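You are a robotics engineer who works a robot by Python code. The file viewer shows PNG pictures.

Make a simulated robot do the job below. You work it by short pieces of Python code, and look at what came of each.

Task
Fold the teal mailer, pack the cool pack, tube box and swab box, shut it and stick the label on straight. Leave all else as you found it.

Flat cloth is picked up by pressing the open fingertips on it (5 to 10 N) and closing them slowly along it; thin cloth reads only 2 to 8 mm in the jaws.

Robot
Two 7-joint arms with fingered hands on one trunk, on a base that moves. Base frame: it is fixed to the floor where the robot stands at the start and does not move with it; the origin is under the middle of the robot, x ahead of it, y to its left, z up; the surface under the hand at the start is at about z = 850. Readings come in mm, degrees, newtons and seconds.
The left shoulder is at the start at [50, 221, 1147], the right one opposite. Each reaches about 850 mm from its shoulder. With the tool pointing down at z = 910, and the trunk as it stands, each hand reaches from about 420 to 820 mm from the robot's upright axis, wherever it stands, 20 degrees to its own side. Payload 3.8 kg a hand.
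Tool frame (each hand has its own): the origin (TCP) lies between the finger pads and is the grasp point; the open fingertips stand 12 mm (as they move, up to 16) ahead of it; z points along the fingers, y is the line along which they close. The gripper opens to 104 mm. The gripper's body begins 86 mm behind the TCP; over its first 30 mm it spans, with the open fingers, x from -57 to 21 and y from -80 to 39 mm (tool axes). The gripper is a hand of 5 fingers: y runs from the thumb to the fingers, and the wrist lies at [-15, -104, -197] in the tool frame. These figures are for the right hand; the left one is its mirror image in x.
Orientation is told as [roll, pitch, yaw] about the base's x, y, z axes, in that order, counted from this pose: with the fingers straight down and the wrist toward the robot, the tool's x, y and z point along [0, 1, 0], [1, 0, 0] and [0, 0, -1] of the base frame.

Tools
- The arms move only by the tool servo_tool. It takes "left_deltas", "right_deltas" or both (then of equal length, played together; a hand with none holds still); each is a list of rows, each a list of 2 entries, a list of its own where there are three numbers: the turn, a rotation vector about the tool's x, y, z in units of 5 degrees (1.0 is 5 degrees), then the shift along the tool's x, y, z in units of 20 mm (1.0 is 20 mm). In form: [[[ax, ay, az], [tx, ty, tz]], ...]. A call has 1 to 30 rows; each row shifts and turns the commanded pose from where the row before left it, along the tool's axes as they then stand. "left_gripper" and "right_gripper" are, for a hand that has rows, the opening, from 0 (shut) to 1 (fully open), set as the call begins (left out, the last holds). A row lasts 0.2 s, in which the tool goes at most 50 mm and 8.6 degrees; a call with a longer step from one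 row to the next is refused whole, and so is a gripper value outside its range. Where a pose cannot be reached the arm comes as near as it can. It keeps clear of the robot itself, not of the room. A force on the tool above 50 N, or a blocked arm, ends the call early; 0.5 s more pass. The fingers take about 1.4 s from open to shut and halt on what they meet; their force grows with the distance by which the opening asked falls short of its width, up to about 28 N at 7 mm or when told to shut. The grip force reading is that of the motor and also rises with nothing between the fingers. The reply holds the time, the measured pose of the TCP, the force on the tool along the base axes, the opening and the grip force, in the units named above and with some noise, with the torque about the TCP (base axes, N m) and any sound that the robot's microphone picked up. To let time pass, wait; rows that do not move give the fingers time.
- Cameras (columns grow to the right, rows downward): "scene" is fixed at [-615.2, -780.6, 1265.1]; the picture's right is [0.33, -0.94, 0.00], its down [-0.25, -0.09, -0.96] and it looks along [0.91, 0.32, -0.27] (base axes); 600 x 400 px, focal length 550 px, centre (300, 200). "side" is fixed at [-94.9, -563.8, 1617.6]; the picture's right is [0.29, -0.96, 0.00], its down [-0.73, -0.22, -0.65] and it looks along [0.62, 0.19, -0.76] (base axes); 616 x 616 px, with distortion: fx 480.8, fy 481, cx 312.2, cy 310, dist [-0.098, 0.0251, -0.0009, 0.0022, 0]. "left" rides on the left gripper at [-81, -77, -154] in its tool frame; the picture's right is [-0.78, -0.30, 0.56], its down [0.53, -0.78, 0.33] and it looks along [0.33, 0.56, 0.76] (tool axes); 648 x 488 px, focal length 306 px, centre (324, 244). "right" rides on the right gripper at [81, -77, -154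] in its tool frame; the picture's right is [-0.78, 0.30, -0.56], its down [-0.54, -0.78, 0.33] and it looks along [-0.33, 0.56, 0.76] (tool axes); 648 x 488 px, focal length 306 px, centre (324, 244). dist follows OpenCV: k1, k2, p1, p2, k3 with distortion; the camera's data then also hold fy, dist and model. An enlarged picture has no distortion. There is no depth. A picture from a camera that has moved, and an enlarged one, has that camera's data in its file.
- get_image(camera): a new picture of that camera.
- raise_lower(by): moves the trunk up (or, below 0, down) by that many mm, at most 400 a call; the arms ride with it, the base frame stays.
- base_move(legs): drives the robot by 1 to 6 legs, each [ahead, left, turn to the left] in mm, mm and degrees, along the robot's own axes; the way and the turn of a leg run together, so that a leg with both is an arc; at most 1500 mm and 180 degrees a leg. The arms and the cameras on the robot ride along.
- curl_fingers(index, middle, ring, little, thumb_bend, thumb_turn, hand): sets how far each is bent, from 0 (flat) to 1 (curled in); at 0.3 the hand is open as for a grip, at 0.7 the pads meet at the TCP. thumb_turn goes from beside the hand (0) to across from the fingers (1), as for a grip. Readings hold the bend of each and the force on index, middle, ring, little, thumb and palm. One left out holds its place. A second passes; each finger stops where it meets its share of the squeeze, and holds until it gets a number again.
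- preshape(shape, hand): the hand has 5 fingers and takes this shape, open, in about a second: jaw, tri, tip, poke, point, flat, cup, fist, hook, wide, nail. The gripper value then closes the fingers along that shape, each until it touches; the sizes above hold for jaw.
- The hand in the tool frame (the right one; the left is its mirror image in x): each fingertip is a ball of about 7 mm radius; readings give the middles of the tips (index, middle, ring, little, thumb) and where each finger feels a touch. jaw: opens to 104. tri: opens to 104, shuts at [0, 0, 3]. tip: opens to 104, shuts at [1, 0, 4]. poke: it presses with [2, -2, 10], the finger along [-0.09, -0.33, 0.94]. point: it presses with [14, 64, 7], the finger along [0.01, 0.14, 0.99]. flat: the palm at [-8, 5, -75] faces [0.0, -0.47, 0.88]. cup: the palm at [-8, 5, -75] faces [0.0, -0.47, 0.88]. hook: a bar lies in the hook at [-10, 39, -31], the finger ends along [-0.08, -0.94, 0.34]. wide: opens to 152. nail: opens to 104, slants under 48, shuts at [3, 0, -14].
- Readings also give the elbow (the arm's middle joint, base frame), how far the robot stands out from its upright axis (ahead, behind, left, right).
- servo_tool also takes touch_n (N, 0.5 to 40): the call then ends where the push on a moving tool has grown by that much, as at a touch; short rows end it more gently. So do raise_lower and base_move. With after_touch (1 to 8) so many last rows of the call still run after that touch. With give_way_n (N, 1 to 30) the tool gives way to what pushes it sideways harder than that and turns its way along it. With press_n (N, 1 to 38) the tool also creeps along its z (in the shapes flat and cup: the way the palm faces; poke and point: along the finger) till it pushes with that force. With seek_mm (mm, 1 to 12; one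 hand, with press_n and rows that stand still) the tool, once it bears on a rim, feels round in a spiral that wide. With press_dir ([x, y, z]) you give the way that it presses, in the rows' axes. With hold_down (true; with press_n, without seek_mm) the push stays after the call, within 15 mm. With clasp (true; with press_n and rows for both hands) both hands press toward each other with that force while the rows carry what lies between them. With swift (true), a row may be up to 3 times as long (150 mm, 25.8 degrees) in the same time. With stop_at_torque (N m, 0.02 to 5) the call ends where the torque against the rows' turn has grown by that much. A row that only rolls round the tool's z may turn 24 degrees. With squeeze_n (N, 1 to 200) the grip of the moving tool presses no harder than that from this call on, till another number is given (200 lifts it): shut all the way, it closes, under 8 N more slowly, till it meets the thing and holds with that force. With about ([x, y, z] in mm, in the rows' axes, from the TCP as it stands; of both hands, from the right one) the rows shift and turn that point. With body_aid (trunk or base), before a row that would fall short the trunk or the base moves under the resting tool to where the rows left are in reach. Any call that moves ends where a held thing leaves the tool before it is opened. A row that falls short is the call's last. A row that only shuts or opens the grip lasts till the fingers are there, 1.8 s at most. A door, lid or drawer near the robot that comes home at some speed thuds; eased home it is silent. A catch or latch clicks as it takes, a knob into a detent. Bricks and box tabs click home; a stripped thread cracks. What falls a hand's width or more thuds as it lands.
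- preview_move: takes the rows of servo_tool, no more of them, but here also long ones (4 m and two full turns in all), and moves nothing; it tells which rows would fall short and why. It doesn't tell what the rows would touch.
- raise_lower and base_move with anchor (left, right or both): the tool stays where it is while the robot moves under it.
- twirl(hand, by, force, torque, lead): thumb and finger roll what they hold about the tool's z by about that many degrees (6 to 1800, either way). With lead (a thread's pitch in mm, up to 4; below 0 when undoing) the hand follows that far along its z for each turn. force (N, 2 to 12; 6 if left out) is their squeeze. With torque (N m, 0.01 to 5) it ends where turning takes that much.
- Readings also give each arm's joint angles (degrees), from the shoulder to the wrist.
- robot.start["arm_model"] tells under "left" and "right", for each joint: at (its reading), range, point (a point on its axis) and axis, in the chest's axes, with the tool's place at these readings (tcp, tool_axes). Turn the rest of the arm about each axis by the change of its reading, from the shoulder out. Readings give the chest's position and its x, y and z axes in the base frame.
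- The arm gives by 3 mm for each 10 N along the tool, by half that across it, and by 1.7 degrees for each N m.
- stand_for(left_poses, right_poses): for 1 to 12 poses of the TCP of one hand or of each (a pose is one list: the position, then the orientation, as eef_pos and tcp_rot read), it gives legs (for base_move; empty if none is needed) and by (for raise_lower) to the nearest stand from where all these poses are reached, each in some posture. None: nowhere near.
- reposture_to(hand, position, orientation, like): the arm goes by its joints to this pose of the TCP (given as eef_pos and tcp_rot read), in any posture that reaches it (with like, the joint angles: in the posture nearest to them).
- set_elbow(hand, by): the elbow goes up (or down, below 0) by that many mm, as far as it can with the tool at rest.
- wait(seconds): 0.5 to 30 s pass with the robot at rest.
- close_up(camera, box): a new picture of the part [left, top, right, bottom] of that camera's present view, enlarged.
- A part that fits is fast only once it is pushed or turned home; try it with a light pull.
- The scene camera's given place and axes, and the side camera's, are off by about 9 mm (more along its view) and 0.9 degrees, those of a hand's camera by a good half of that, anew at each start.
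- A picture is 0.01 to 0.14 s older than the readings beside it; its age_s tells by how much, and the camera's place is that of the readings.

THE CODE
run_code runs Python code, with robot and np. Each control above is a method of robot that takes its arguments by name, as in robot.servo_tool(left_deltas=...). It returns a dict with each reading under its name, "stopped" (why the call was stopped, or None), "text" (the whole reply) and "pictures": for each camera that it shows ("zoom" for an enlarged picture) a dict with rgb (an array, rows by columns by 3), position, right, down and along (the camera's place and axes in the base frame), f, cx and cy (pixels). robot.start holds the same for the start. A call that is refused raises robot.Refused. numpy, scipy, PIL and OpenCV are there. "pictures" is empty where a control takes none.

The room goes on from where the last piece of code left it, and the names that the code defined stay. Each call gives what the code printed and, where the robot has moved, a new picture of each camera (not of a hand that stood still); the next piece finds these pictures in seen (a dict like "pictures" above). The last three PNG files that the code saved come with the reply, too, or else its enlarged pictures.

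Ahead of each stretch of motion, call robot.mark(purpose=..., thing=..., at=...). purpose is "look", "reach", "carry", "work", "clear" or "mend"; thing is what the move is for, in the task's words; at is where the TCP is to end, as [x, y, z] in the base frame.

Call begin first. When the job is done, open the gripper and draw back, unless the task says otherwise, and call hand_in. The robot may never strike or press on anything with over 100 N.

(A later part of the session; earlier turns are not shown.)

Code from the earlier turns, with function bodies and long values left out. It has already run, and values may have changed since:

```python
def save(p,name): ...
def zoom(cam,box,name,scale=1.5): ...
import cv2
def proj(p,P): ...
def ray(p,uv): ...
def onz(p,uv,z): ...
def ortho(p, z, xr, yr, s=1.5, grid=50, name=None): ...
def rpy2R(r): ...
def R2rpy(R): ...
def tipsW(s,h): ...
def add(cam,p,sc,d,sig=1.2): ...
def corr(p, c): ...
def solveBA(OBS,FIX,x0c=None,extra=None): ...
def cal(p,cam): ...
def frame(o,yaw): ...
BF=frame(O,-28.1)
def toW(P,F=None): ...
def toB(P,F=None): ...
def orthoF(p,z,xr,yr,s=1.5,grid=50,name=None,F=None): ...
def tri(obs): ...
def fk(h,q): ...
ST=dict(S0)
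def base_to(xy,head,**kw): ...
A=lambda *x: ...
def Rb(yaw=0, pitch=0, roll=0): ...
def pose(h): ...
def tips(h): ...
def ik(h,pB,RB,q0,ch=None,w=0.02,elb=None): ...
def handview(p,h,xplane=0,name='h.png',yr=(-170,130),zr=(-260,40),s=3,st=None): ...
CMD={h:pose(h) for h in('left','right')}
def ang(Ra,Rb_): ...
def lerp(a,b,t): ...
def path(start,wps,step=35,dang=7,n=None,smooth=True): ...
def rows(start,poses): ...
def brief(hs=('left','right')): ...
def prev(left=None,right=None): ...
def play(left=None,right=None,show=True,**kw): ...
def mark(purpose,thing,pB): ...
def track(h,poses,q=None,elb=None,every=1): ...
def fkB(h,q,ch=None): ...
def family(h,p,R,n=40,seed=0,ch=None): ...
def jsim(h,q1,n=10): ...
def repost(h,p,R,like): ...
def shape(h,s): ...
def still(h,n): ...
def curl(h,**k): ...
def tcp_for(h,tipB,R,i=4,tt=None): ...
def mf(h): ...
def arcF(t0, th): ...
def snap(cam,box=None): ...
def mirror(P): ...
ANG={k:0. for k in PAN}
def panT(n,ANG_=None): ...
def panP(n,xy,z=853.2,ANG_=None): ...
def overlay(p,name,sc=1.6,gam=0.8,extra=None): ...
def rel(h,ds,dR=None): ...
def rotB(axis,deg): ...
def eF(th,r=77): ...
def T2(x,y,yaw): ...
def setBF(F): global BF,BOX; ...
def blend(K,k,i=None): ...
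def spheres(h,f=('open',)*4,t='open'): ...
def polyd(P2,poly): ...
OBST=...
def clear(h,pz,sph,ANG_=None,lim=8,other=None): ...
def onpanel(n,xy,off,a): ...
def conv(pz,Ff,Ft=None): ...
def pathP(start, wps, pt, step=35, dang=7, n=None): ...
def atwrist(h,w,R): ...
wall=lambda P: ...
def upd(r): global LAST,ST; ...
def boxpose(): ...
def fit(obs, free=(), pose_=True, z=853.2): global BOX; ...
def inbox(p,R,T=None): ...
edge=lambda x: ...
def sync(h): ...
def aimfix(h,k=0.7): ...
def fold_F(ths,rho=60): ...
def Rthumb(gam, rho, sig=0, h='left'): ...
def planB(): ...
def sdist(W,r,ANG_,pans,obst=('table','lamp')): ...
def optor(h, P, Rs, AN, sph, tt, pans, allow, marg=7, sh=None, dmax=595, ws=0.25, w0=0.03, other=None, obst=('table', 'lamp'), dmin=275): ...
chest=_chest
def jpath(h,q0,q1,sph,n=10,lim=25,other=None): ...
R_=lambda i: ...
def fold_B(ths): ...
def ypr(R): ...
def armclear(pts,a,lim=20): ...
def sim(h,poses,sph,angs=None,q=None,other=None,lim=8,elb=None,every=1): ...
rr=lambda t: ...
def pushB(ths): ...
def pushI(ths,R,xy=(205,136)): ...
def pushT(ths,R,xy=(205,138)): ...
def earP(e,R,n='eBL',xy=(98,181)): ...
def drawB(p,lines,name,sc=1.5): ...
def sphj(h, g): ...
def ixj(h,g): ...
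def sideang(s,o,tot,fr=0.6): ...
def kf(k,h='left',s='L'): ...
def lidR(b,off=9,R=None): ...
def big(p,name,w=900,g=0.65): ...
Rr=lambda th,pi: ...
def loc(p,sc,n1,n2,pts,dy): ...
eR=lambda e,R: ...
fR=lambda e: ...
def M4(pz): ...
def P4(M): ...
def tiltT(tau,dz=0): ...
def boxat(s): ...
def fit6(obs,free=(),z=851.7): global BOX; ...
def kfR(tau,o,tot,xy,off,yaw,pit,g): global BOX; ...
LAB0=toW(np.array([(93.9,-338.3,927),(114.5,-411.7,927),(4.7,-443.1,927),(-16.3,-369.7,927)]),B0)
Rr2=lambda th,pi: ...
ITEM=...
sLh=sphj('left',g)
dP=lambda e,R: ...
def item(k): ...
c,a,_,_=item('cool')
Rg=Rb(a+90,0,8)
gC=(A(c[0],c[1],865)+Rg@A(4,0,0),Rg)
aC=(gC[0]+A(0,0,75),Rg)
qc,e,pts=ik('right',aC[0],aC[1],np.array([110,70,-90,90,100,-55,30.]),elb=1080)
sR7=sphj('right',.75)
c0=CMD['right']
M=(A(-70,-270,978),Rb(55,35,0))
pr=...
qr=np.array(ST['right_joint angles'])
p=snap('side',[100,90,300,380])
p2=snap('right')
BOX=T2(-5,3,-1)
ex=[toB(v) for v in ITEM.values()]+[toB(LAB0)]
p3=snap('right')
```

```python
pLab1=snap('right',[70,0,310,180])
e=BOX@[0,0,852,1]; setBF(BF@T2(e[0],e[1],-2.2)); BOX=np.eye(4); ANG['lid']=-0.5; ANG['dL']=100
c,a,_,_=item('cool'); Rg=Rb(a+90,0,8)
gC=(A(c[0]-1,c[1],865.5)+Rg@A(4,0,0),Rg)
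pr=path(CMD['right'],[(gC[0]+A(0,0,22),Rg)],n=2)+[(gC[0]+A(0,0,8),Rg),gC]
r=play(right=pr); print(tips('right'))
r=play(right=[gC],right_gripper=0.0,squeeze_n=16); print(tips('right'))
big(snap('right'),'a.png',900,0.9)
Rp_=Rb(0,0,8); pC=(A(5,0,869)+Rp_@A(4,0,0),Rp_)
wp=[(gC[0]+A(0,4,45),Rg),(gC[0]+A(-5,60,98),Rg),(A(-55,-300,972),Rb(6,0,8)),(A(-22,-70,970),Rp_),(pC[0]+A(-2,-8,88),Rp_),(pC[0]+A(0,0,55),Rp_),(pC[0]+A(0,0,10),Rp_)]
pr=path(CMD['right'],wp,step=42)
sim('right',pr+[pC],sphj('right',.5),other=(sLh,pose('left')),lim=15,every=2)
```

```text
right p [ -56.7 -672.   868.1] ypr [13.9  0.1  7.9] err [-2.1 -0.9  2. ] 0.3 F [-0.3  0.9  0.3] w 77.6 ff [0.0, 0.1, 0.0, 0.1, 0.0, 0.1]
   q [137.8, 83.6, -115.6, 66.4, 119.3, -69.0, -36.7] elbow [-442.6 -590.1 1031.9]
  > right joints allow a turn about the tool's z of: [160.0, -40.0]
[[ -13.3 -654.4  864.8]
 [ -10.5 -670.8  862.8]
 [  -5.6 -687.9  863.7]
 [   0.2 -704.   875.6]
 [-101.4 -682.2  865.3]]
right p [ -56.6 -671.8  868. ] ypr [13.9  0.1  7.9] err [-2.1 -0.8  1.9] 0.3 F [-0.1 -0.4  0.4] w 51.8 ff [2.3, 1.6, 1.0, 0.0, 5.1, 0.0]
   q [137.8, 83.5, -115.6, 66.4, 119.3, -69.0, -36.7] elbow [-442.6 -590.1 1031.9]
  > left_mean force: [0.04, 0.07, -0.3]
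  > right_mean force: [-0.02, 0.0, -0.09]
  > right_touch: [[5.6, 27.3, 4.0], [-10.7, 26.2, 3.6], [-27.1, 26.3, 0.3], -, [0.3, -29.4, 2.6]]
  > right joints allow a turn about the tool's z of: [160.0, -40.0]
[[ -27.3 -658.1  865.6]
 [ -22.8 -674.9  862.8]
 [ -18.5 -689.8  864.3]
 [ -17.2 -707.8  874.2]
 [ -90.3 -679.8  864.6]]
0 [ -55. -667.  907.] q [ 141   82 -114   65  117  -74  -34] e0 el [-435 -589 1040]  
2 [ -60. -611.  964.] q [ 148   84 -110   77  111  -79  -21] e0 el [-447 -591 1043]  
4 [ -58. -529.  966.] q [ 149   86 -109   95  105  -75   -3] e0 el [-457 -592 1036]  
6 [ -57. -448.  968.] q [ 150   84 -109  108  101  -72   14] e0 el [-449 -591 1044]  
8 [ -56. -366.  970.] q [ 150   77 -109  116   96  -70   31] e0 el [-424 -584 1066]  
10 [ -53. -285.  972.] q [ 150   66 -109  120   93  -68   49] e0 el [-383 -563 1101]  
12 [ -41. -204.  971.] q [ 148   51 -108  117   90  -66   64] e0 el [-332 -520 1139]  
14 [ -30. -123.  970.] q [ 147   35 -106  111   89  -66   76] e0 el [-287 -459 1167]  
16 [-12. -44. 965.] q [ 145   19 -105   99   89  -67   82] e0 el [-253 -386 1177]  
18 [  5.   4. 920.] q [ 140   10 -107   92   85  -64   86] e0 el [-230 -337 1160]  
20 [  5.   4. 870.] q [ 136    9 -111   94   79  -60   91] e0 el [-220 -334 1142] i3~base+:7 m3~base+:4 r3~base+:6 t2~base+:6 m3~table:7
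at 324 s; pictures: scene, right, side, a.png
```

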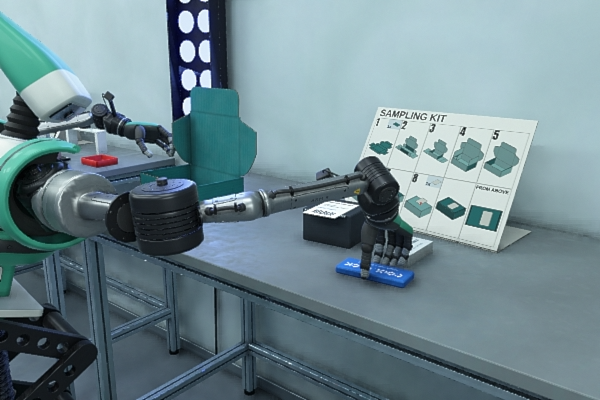

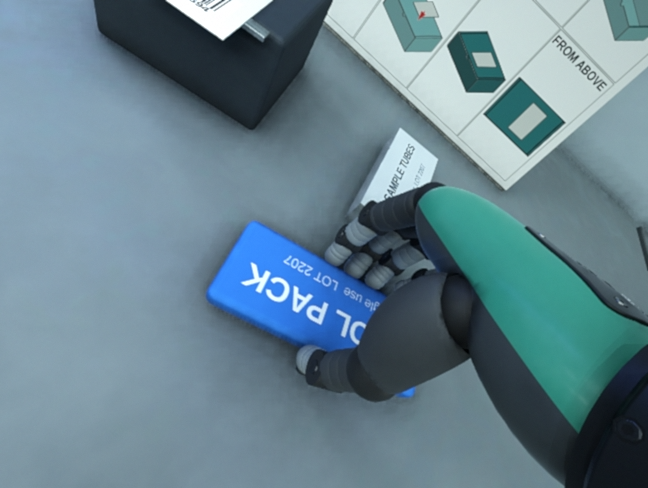

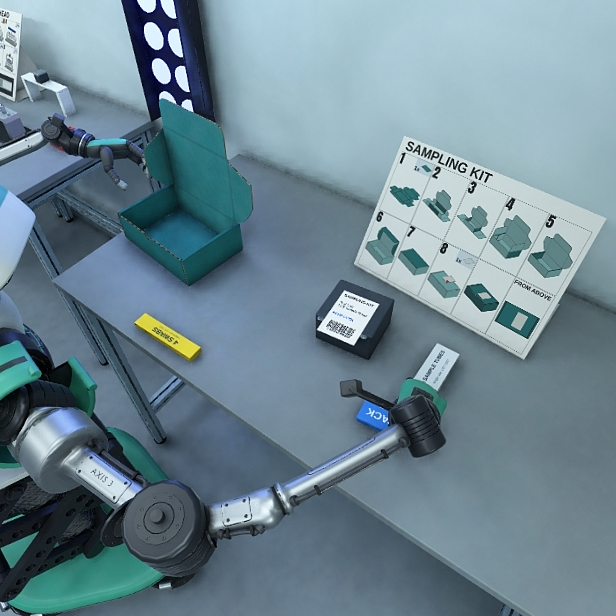

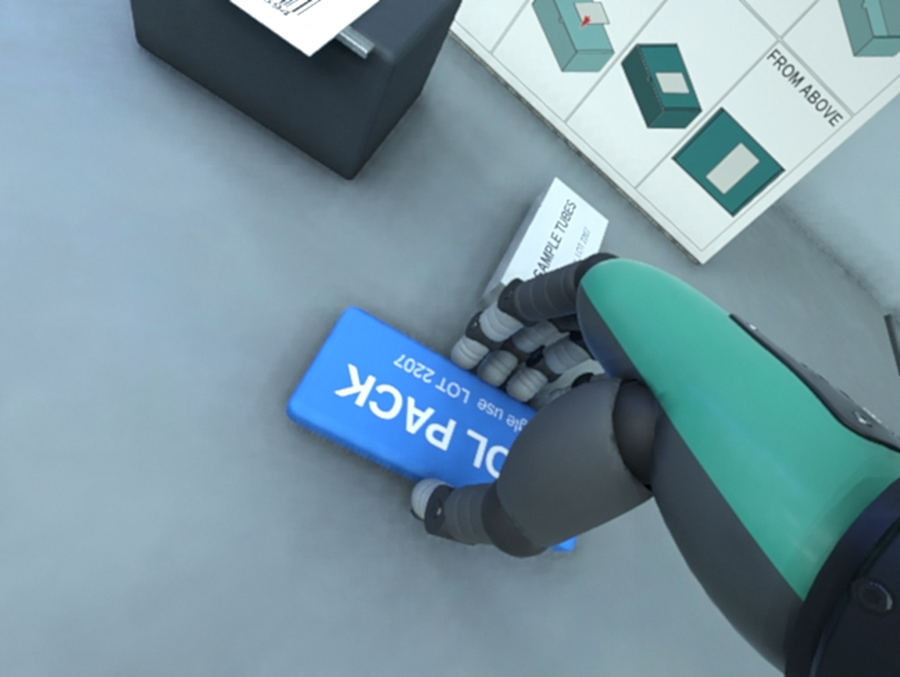

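```python
g2=(gC[0]+A(0,0,-3.5),Rg)
r=play(right=[g2,g2,g2],right_gripper=0.0,squeeze_n=16); print(tips('right'))
gz=pose('right')[0][2]
mark('carry','cool pack',pC[0])
wp=[(gC[0]+A(0,4,45),Rg),(gC[0]+A(-5,60,98),Rg),(A(-55,-300,972),Rb(6,0,8)),(A(-22,-70,970),Rp_),(pC[0]+A(-2,-8,88),Rp_)]
pr=[(gC[0]+A(0,0,8),Rg)]+path((gC[0]+A(0,0,8),Rg),wp,step=42)
r=play(right=pr)
p3=snap('right'); overlay(p3,'b.png',1.5)
```

```text
right p [ -56.2 -672.   867.3] ypr [14.   0.4  7.9] err [-1.7 -0.9  4.7] 0.5 F [-0.9 -0.1  3.7] w 48.8 ff [8.6, 5.3, 2.4, 0.0, 16.6, 0.0]
   q [137.5, 83.5, -115.6, 66.3, 119.6, -68.7, -37.0] elbow [-442.6 -590.1 1031.9]
  > left_mean force: [-0.25, -0.05, 0.09]
  > right_mean force: [0.22, -0.41, 4.59]
  > right_touch: [[6.2, 26.5, 3.5], [-11.2, 26.7, 4.3], [-28.2, 25.3, 0.0], -, [0.8, -28.5, 2.8]]
  > right joints allow a turn about the tool's z of: [160.0, -40.0]
[[ -26.9 -658.6  864. ]
 [ -22.4 -675.   862.3]
 [ -19.  -690.5  863.3]
 [ -18.7 -708.5  873.8]
 [ -90.4 -679.1  864. ]]
right p [  0.7  -3.2 957.7] ypr [-0.1  0.2  8.2] err [-2.3  0.8  0.1] 0.3 F [-0.  -0.7 -0.6] w 47.2 ff [7.5, 5.3, 2.1, 0.0, 15.0, 0.1]
   q [143.4, 11.4, -104.4, 91.4, 89.3, -66.8, 82.1] elbow [-239.1 -343.3 1171.6]
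  > right_touch: [[7.5, 26.9, 4.0], [-10.6, 27.2, 3.9], [-28.7, 26.5, -0.2], -, [-0.2, -29.1, 2.6]]
  > right joints allow a turn about the tool's z of: [80.0, -130.0]
at 329 s; pictures: scene, right, side, b.png
```

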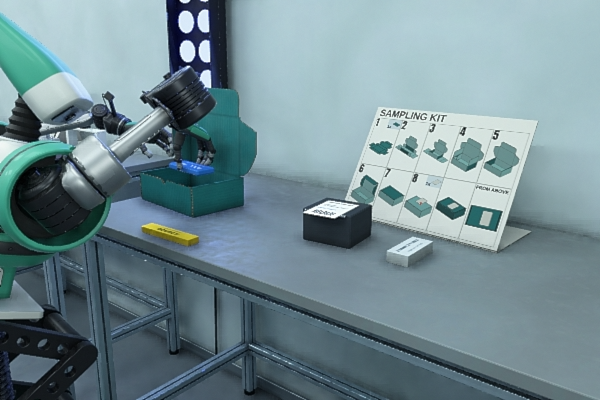

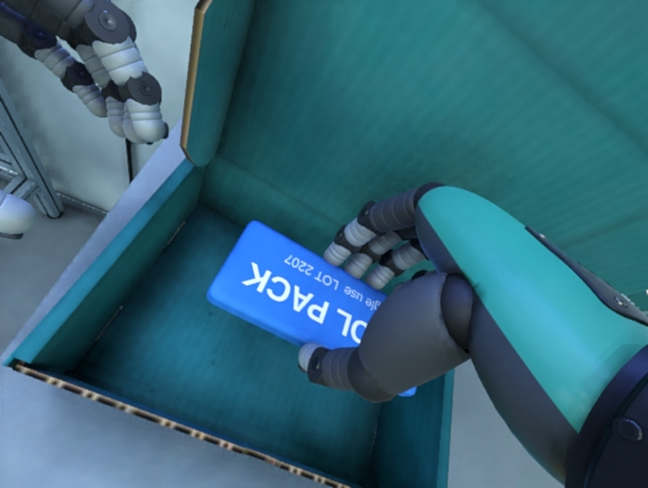

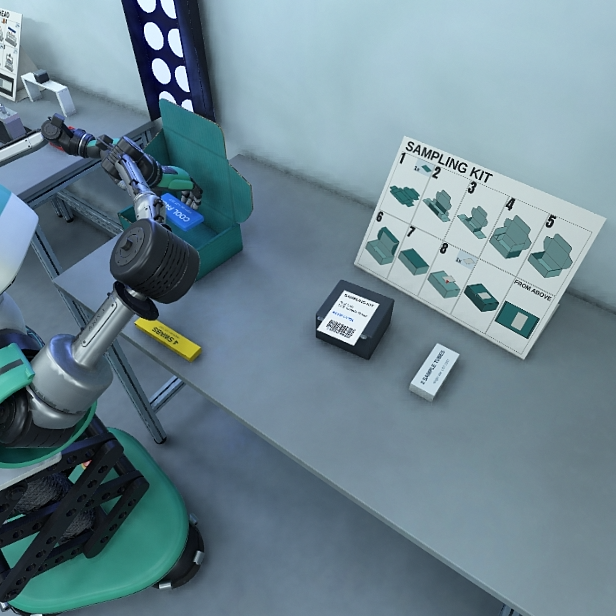

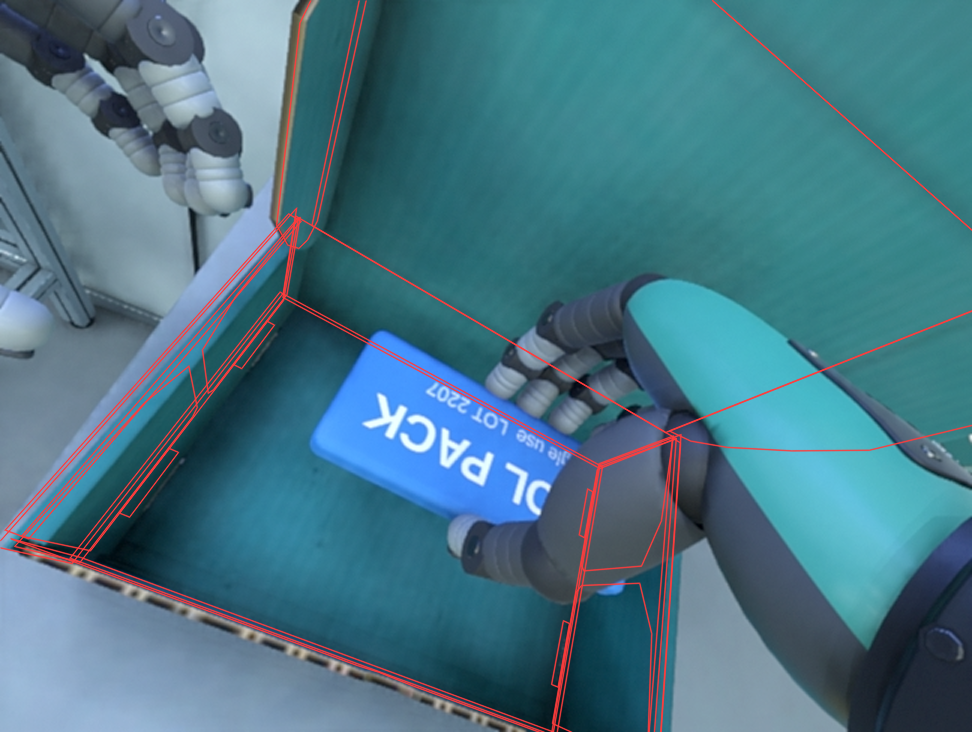

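```python
p1=snap('side'); big(p1,'a.png',1000,0.8)
p2=snap('right'); overlay(p2,'b.png',1.5)
p3=snap('left'); overlay(p3,'c.png',1.5)
brief()
```

```text
left p [ -1.7 140.1 975.2] ypr [-13.3   9.8 -52.2] err [ 4.6  1.4 -3.4] 0.1 F [-0.   0.5 -0.2] w 52.0 ff [0.1, 0.1, 0.1, 0.0, 0.0, 0.0]
   q [81.3, 86.7, -52.7, 106.6, 136.3, -46.3, 8.8] elbow [-390.4  426.3 1005. ]
right p [  0.7  -3.2 957.7] ypr [-0.1  0.2  8.2] err [-2.3  0.8  0.1] 0.3 F [-0.  -0.7 -0.6] w 47.2 ff [7.5, 5.3, 2.1, 0.0, 15.0, 0.1]
   q [143.4, 11.4, -104.4, 91.4, 89.3, -66.8, 82.1] elbow [-239.1 -343.3 1171.6]
  > right_touch: [[7.5, 26.9, 4.0], [-10.6, 27.2, 3.9], [-28.7, 26.5, -0.2], -, [-0.2, -29.1, 2.6]]
  > right joints allow a turn about the tool's z of: [80.0, -130.0]
at 329 s; pictures: a.png, b.png, c.png
```

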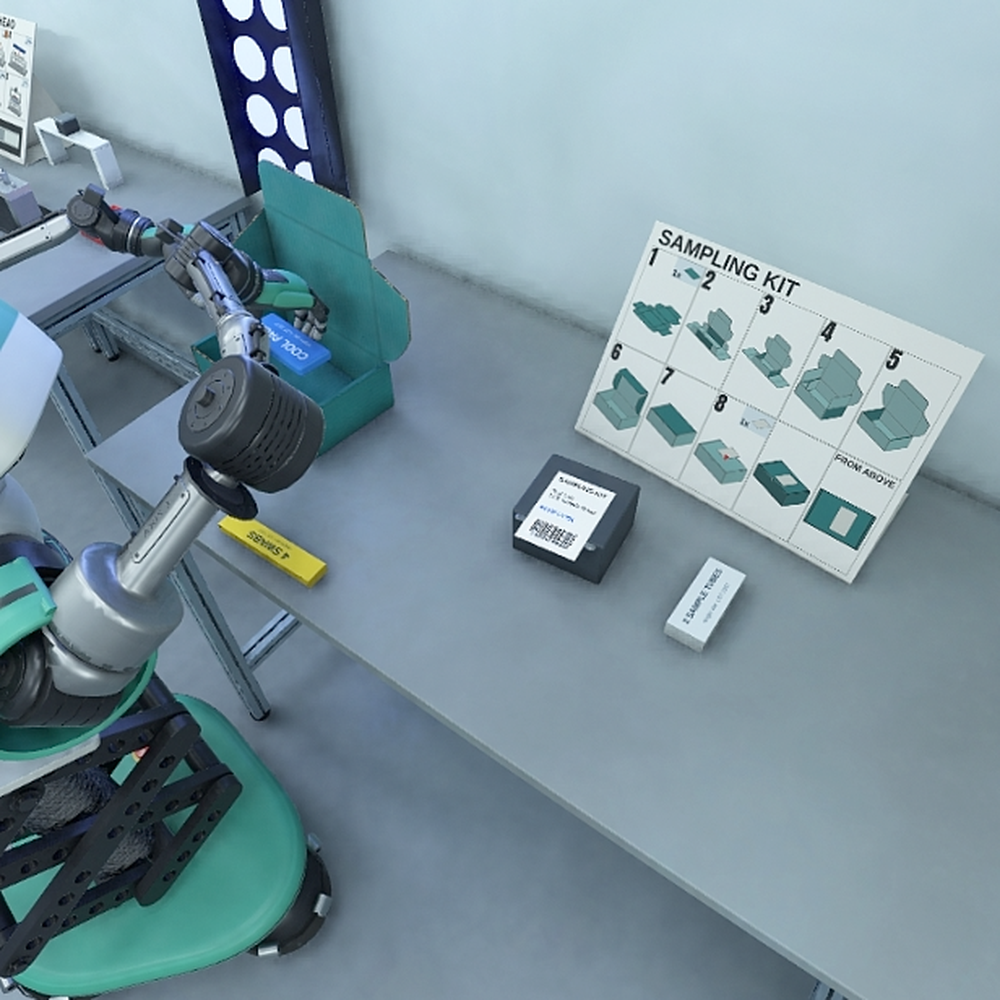

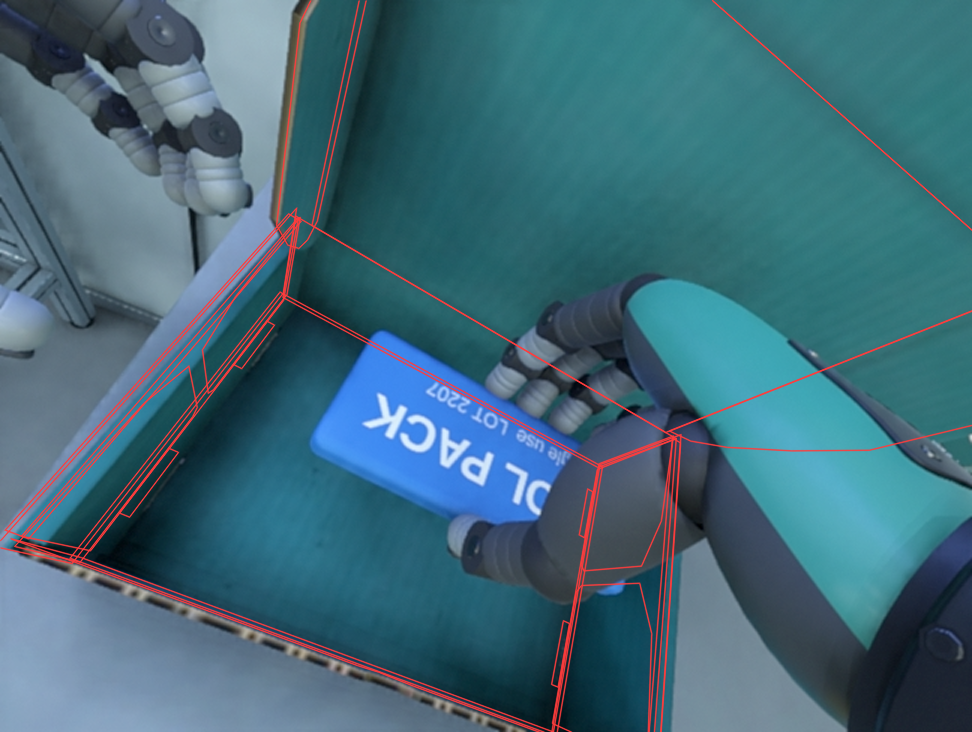

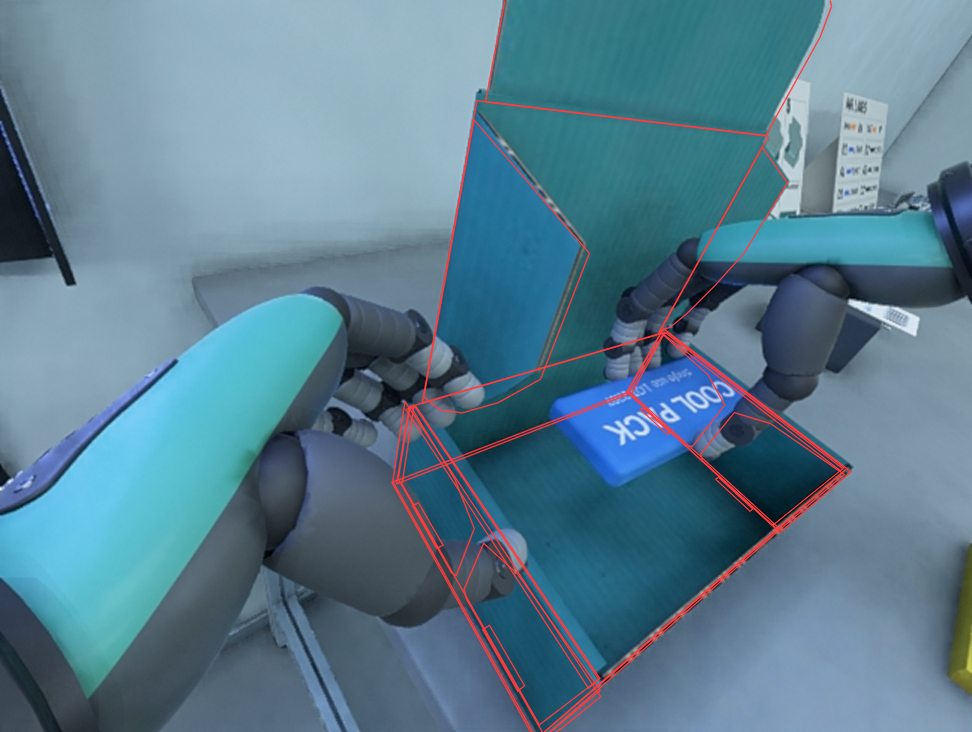

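```python
print(pC,ypr(Rp_))
P=path(CMD['right'],[(A(5,2,878),Rp_)],step=28)
sim('right',P,sphj('right',0.46),lim=12)
mark('carry','cool pack',(4,3,870))
play(right=P,show=False)
r=play(right=path(CMD['right'],[(A(5,2,868.5),Rp_)],step=4),touch_n=3)
```

```text
(array([  5. ,   4. , 869.6]), array([[ 0. ,  1. ,  0. ],
       [ 1. ,  0. ,  0.1],
       [ 0.1,  0. , -1. ]])) [ 0. -0.  8.]
0 [  4.  -2. 931.] q [ 141   11 -107   93   87  -65   84] e0 el [-233 -344 1162]  
1 [  4.  -0. 905.] q [ 140   10 -108   94   84  -63   87] e0 el [-227 -341 1154]  
2 [  5.   2. 878.] q [ 138    9 -110   95   81  -61   90] e0 el [-222 -337 1145] m3~table:16 
right p [  7.6   3.1 870.7] ypr [-0.1  0.2  8.2] err [2.6 1.1 2.2] 0.3 F [ 0.  -0.5 -1. ] w 47.6 ff [7.7, 5.0, 2.0, 0.1, 14.7, 0.1]
   q [137.1, 9.2, -110.6, 94.3, 79.8, -60.5, 90.6] elbow [-219.2 -335.4 1139.9]
  > right_touch: [[7.3, 27.4, 4.5], [-11.4, 26.2, 4.2], [-27.5, 25.9, 0.6], -, [0.2, -28.7, 3.3]]
  > right joints allow a turn about the tool's z of: [90.0, -140.0]
at 332 s; pictures: scene, right, side
```

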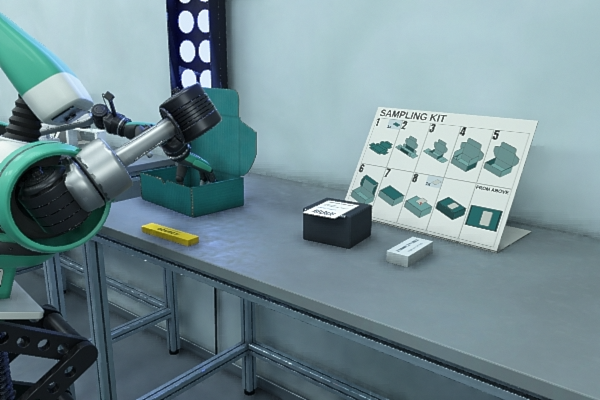

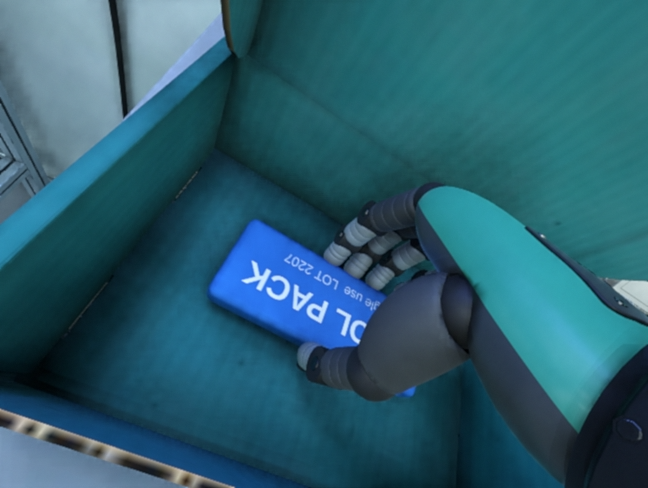

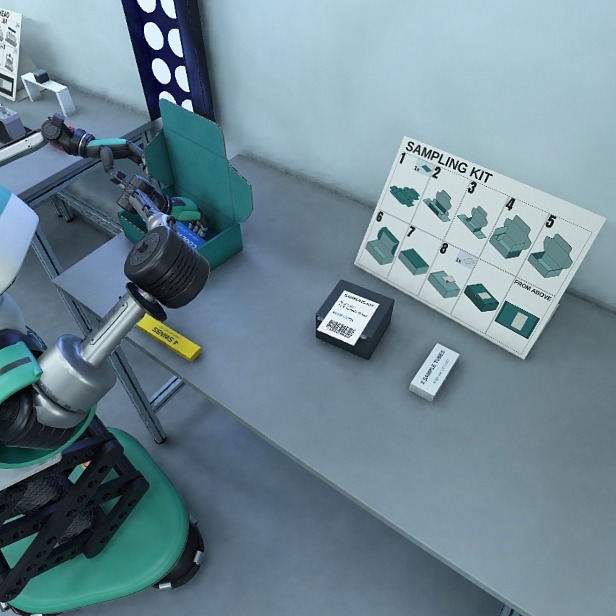

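```python
OBST.pop('cool',None)
c,ax,L,W=item('tube'); print(c,ax,L,W)
for k in('disp','label','card','swab'): print(k,toB(OBST[k][0])[:,:2].round(),OBST[k][1:])
cp,C=chest(); print(toB(cp))
Rt=Rb(ax-90,0,10)
pT=A(c[0]+2,c[1],866.5)
Pm=path((A(5,2,868),Rp_),[(A(3,0,955),Rp_),(A(-5,-60,985),Rb(-8,0,10)),(A(-10,-250,990),Rb(-40,0,12)),(A(30,-520,985),Rb(-75,0,12)),(pT+A(-6,12,75),Rt),(pT+A(-2,0,45),Rt)],step=45,dang=8)
print(len(Pm))
q=sim('right',Pm+[(pT,Rt)],sphj('right',0.72),lim=20,other=(sLh,pose('left')))
print(prev(right=Pm+[(pT,Rt)]))
```

```text
[  76.3 -666.5  875. ] 6.376533053263428 111.69355397694179 47.49578928705156
disp [[ 100. -414.]
 [ 127. -529.]
 [  21. -552.]
 [  -5. -437.]] (850, 927)
label [[  80. -440.]
 [  96. -514.]
 [ -16. -539.]
 [ -32. -465.]] (922, 930)
card [[ 218. -354.]
 [ 432. -347.]
 [ 446. -783.]
 [ 229. -783.]] (850, 1120)
swab [[-232. -136.]
 [-201. -132.]
 [-180. -290.]
 [-211. -295.]] (850, 866)
[-503.4  -77.7 1021.3]
18
0 [  4.   1. 912.] q [ 140   10 -107   93   84  -64   86] e0 el [-228 -341 1154] m1~lid+:19 m2~lid+:20 
1 [  3.  -1. 956.] q [ 143   11 -104   91   89  -67   82] e0 el [-236 -343 1167]  
2 [ -2. -41. 975.] q [ 146   18 -104   96   89  -70   86] e0 el [-251 -375 1177]  
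3 [ -6. -83. 986.] q [ 148   23 -105  101   89  -72   90] e0 el [-266 -404 1182]  
4 [  -7. -127.  987.] q [ 150   29 -107  105   89  -75   95] e0 el [-281 -430 1182]  
5 [  -8. -171.  988.] q [ 152   34 -110  108   88  -78   99] e0 el [-296 -453 1180]  
6 [  -9. -216.  989.] q [ 154   39 -112  110   87  -81  102] e0 el [-312 -474 1176]  
7 [  -9. -260.  990.] q [ 155   44 -114  111   86  -84  104] e0 el [-326 -492 1169]  
8 [  -2. -304.  989.] q [ 156   47 -116  110   84  -86  104] e0 el [-337 -507 1161]  
9 [   4. -347.  988.] q [ 157   51 -119  108   82  -88  104] e0 el [-346 -519 1152]  
10 [  11. -391.  987.] q [ 157   53 -121  105   80  -89  103] e0 el [-353 -528 1145]  
11 [  17. -435.  987.] q [ 157   55 -123  101   78  -90  102] e0 el [-358 -535 1138]  
12 [  24. -479.  986.] q [ 156   57 -124   96   77  -90  101] e0 el [-360 -538 1133]  
13 [  31. -523.  984.] q [ 155   57 -126   90   76  -90  100] e0 el [-359 -540 1129]  
14 [  44. -563.  971.] q [ 153   56 -127   83   75  -87   97] e0 el [-351 -538 1123]  
15 [  56. -603.  958.] q [ 149   55 -128   74   75  -84   94] e0 el [-339 -534 1118] t2~disp:24 
16 [  69. -644.  945.] q [ 144   52 -128   63   76  -80   90] e0 el [-321 -525 1111]  
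17 [  76. -667.  912.] q [ 139   51 -128   58   77  -76   89] e0 el [-310 -524 1096]  
18 [  78. -667.  866.] q [ 135   52 -129   60   76  -72   93] e0 el [-308 -527 1082] m3~table:4 t2~tube:12 
every row is in reach
right fingertips at the last pose, as now bent (base frame): [[449.0, -672.0, 866.0], [433.0, -666.0, 863.0], [416.0, -660.0, 864.0], [401.0, -651.0, 873.0], [464.0, -608.0, 866.0]]
at 332 s; pictures: scene, side
```

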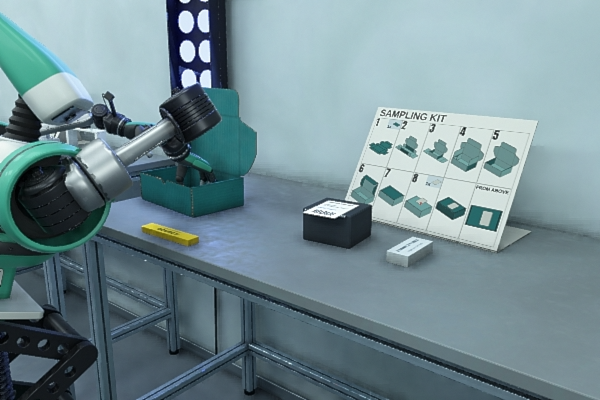

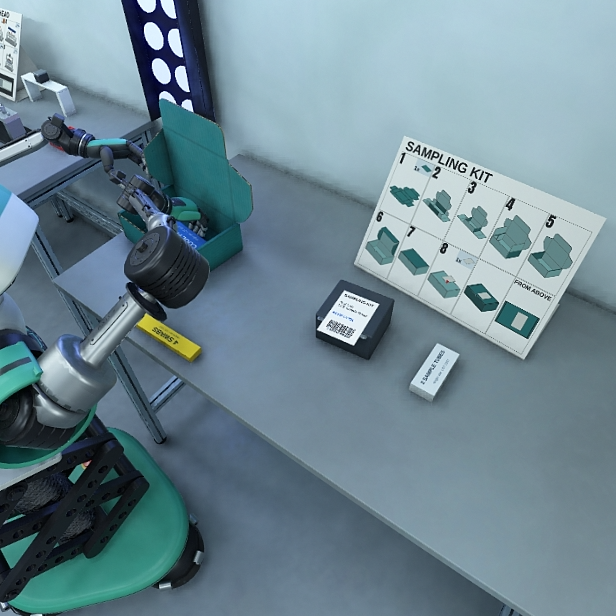

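```python
play(right=[(A(5,2,867.2),Rp_)],show=False)
mark('clear','cool pack',(3,0,955))
play(right=still('right',2),right_gripper=0.72,show=False)
print(ST['right_grip_width'],ST['right_finger forces'])
mark('reach','tube box',pT)
r=play(right=Pm)
pR=snap('right')
c,ax,L,W=item('tube')
overlay(pR,'a.png',1.6,extra=[toB(ITEM['tube'])])
ps=snap('side',[100,90,300,380]); overlay(ps,'b.png',1.5)
```

```text
76.9 [0.0, 0.0, 0.0, 0.0, 0.0, 0.0]
right p [  74.9 -669.7  917.4] ypr [-83.6   0.1  10. ] err [-1.4 -3.2  5.9] 0.1 F [ 0.2 -0.1  0.2] w 77.0 ff [0.1, 0.1, 0.0, 0.0, 0.0, 0.1]
   q [135.8, 52.8, -119.6, 57.7, 71.6, -78.8, 87.2] elbow [-308.7 -530.6 1085.9]
  > right joints allow a turn about the tool's z of: [30.0, -110.0]
at 339 s; pictures: scene, right, side, a.png, b.png
```

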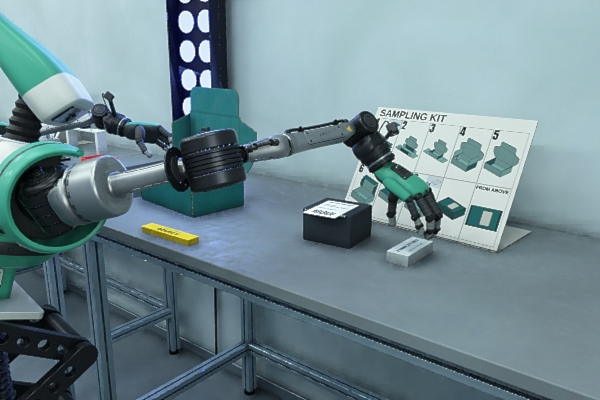

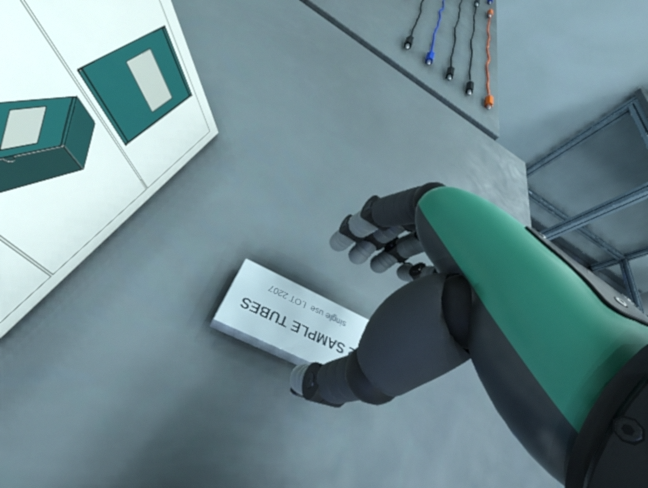

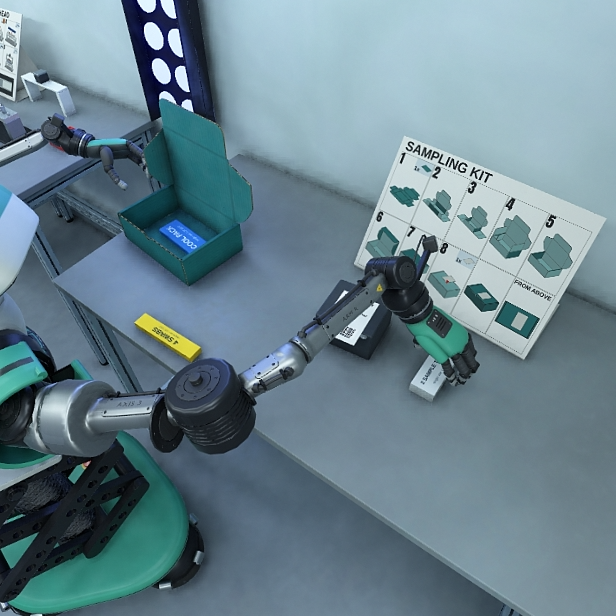

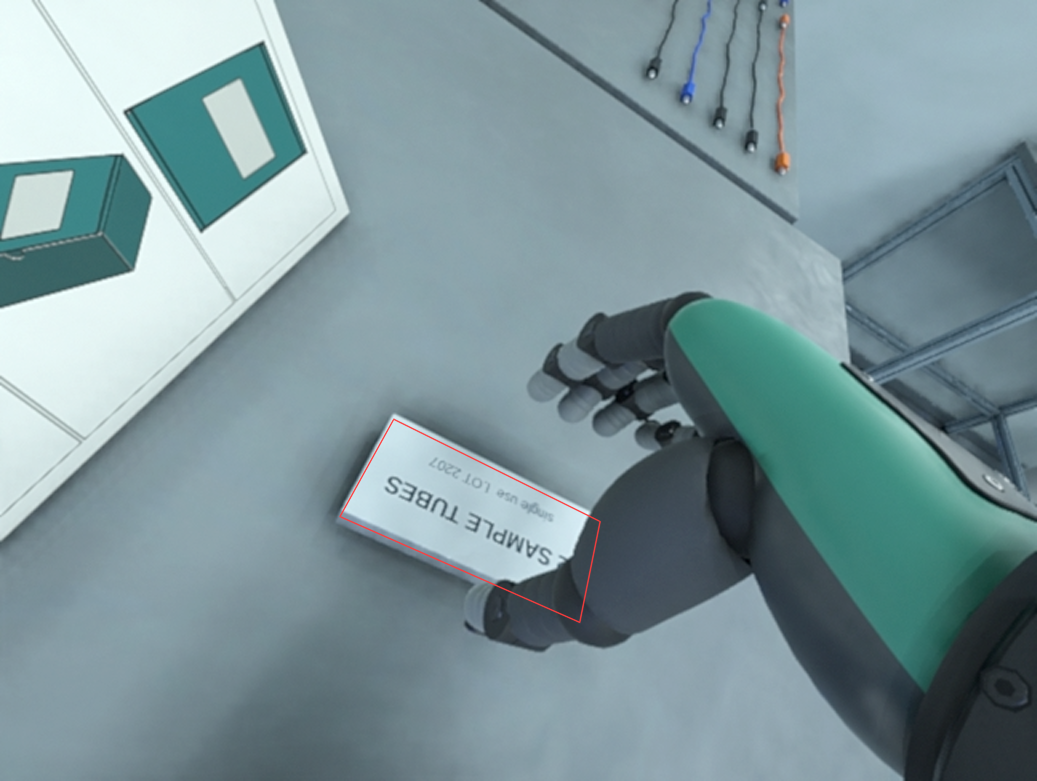

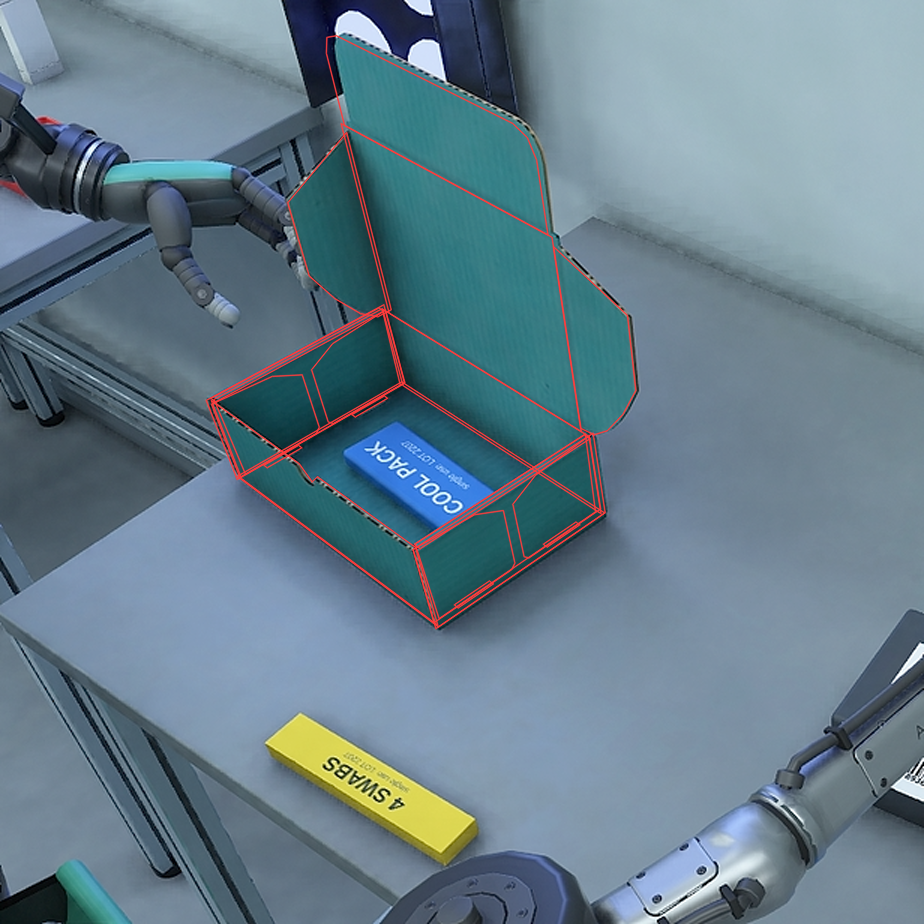

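```python
pc=snap('right',[60,10,220,160]); big(pc,'a.png',1000,1.0)
pc2=snap('right',[0,70,130,210]); big(pc2,'b.png',900,1.0)
pc3=snap('side',[385,245,560,355]); big(pc3,'c.png',1100,1.0)
print(pc['rgb'].shape,pc2['rgb'].shape)
for uv in[(394/1.6,413/1.6),(339/1.6,516/1.6),(590/1.6,511/1.6)]: print(toB(onz(pR,uv,875)))
print(toB(ITEM['tube']))
```

```text
(488, 648, 3) (488, 648, 3)
[ 135.5 -686.6  875. ]
[ 129.7 -636.6  875. ]
[  30.4 -698.1  875. ]
[[ 129.5 -636.7  875. ]
 [ 134.2 -684.   875. ]
 [  23.8 -696.3  875. ]
 [  17.8 -649.2  875. ]]
at 339 s; pictures: a.png, b.png, c.png
```

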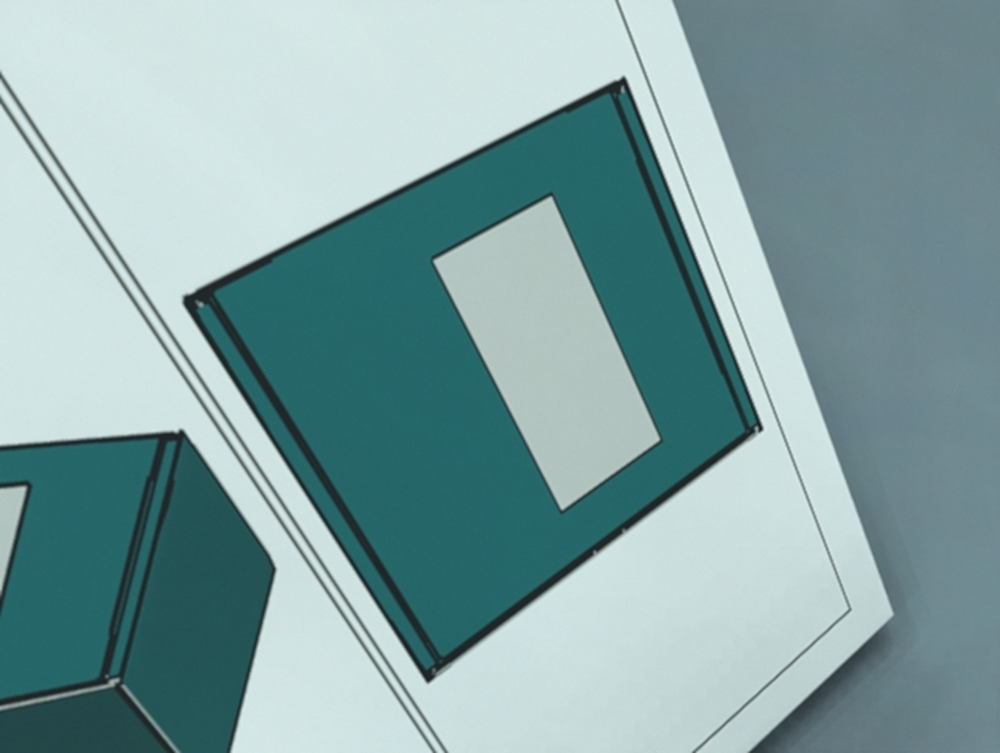

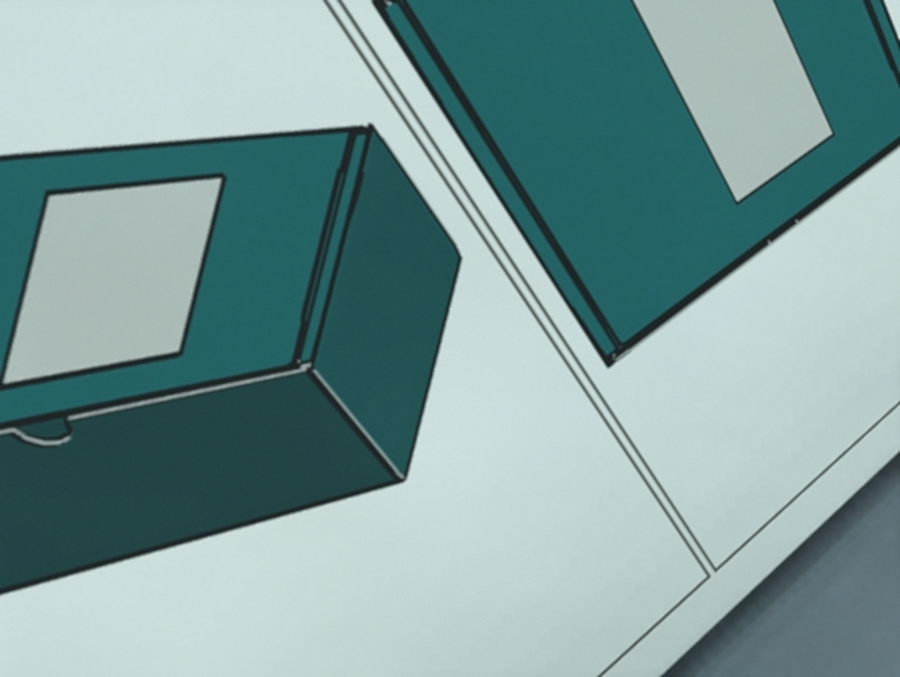

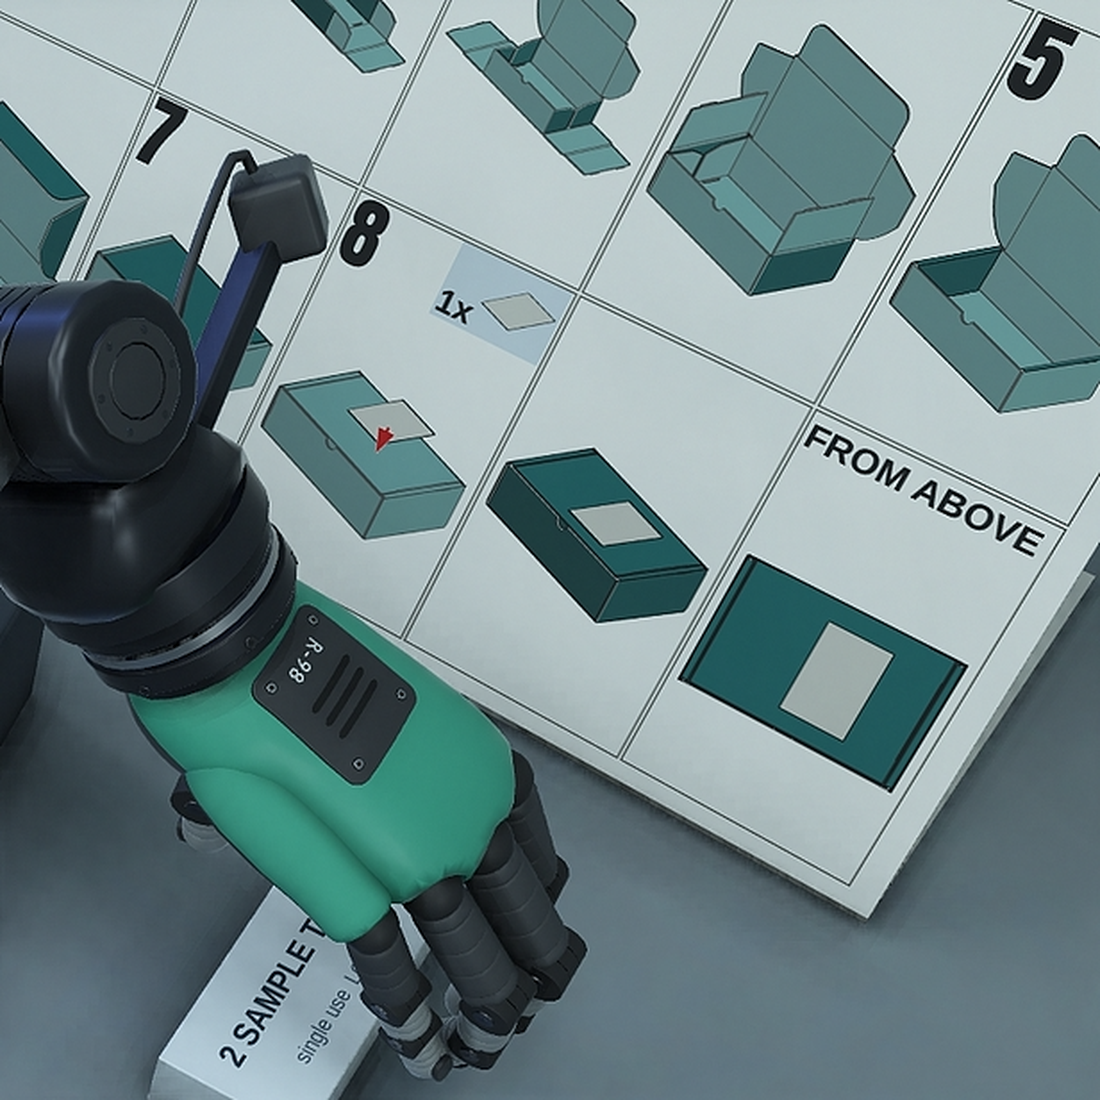

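```python
Hh=cv2.getPerspectiveTransform(np.float32([(184,298),(626,77),(762,429),(428,682)]),np.float32([(83.5,128),(83.5,-128),(-83.5,-128),(-83.5,128)]))
LT=cv2.perspectiveTransform(np.float32([[(431,260),(553,193),(662,440),(561,512)]]),Hh)[0]; print(LT,LT.mean(0))
Hh2=cv2.getPerspectiveTransform(np.float32([(748,554),(968,662),(892,792),(679,679)]),np.float32([(83.5,128),(83.5,-128),(-83.5,-128),(-83.5,128)]))
LT2=cv2.perspectiveTransform(np.float32([[(830,621),(894,654),(843,741),(780,708)]]),Hh2)[0]; print(LT2,LT2.mean(0))
err=pose('right')[0]-CMD['right'][0]
pT=A(79,-668,866.5)
tg=pT-A(err[0],err[1],4.5)
play(right=path(CMD['right'],[(tg+A(0,0,6),Rt)],step=25),show=False)
r=play(right=[(tg+A(0,0,3),Rt),(tg,Rt)],touch_n=4)
```

```text
[[ 57.1  19.2]
 [ 57.4 -58.4]
 [-57.5 -58.7]
 [-57.2  18.4]] [ -0.  -19.9]
[[ 56.3  15.5]
 [ 55.2 -59.4]
 [-58.3 -58.5]
 [-58.3  16.2]] [ -1.3 -21.5]
right p [  78.2 -666.6  866.1] ypr [-83.6   0.1  10. ] err [-2.2 -1.8  4.1] 0.1 F [ 0.2 -0.6  0.3] w 77.0 ff [0.0, 0.0, 0.0, 0.1, 0.0, 0.1]
   q [129.6, 53.7, -119.8, 59.8, 70.0, -74.3, 92.2] elbow [-309.7 -529.7 1070.1]
  > right joints allow a turn about the tool's z of: [30.0, -110.0]
at 341 s; pictures: scene, right, side
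```

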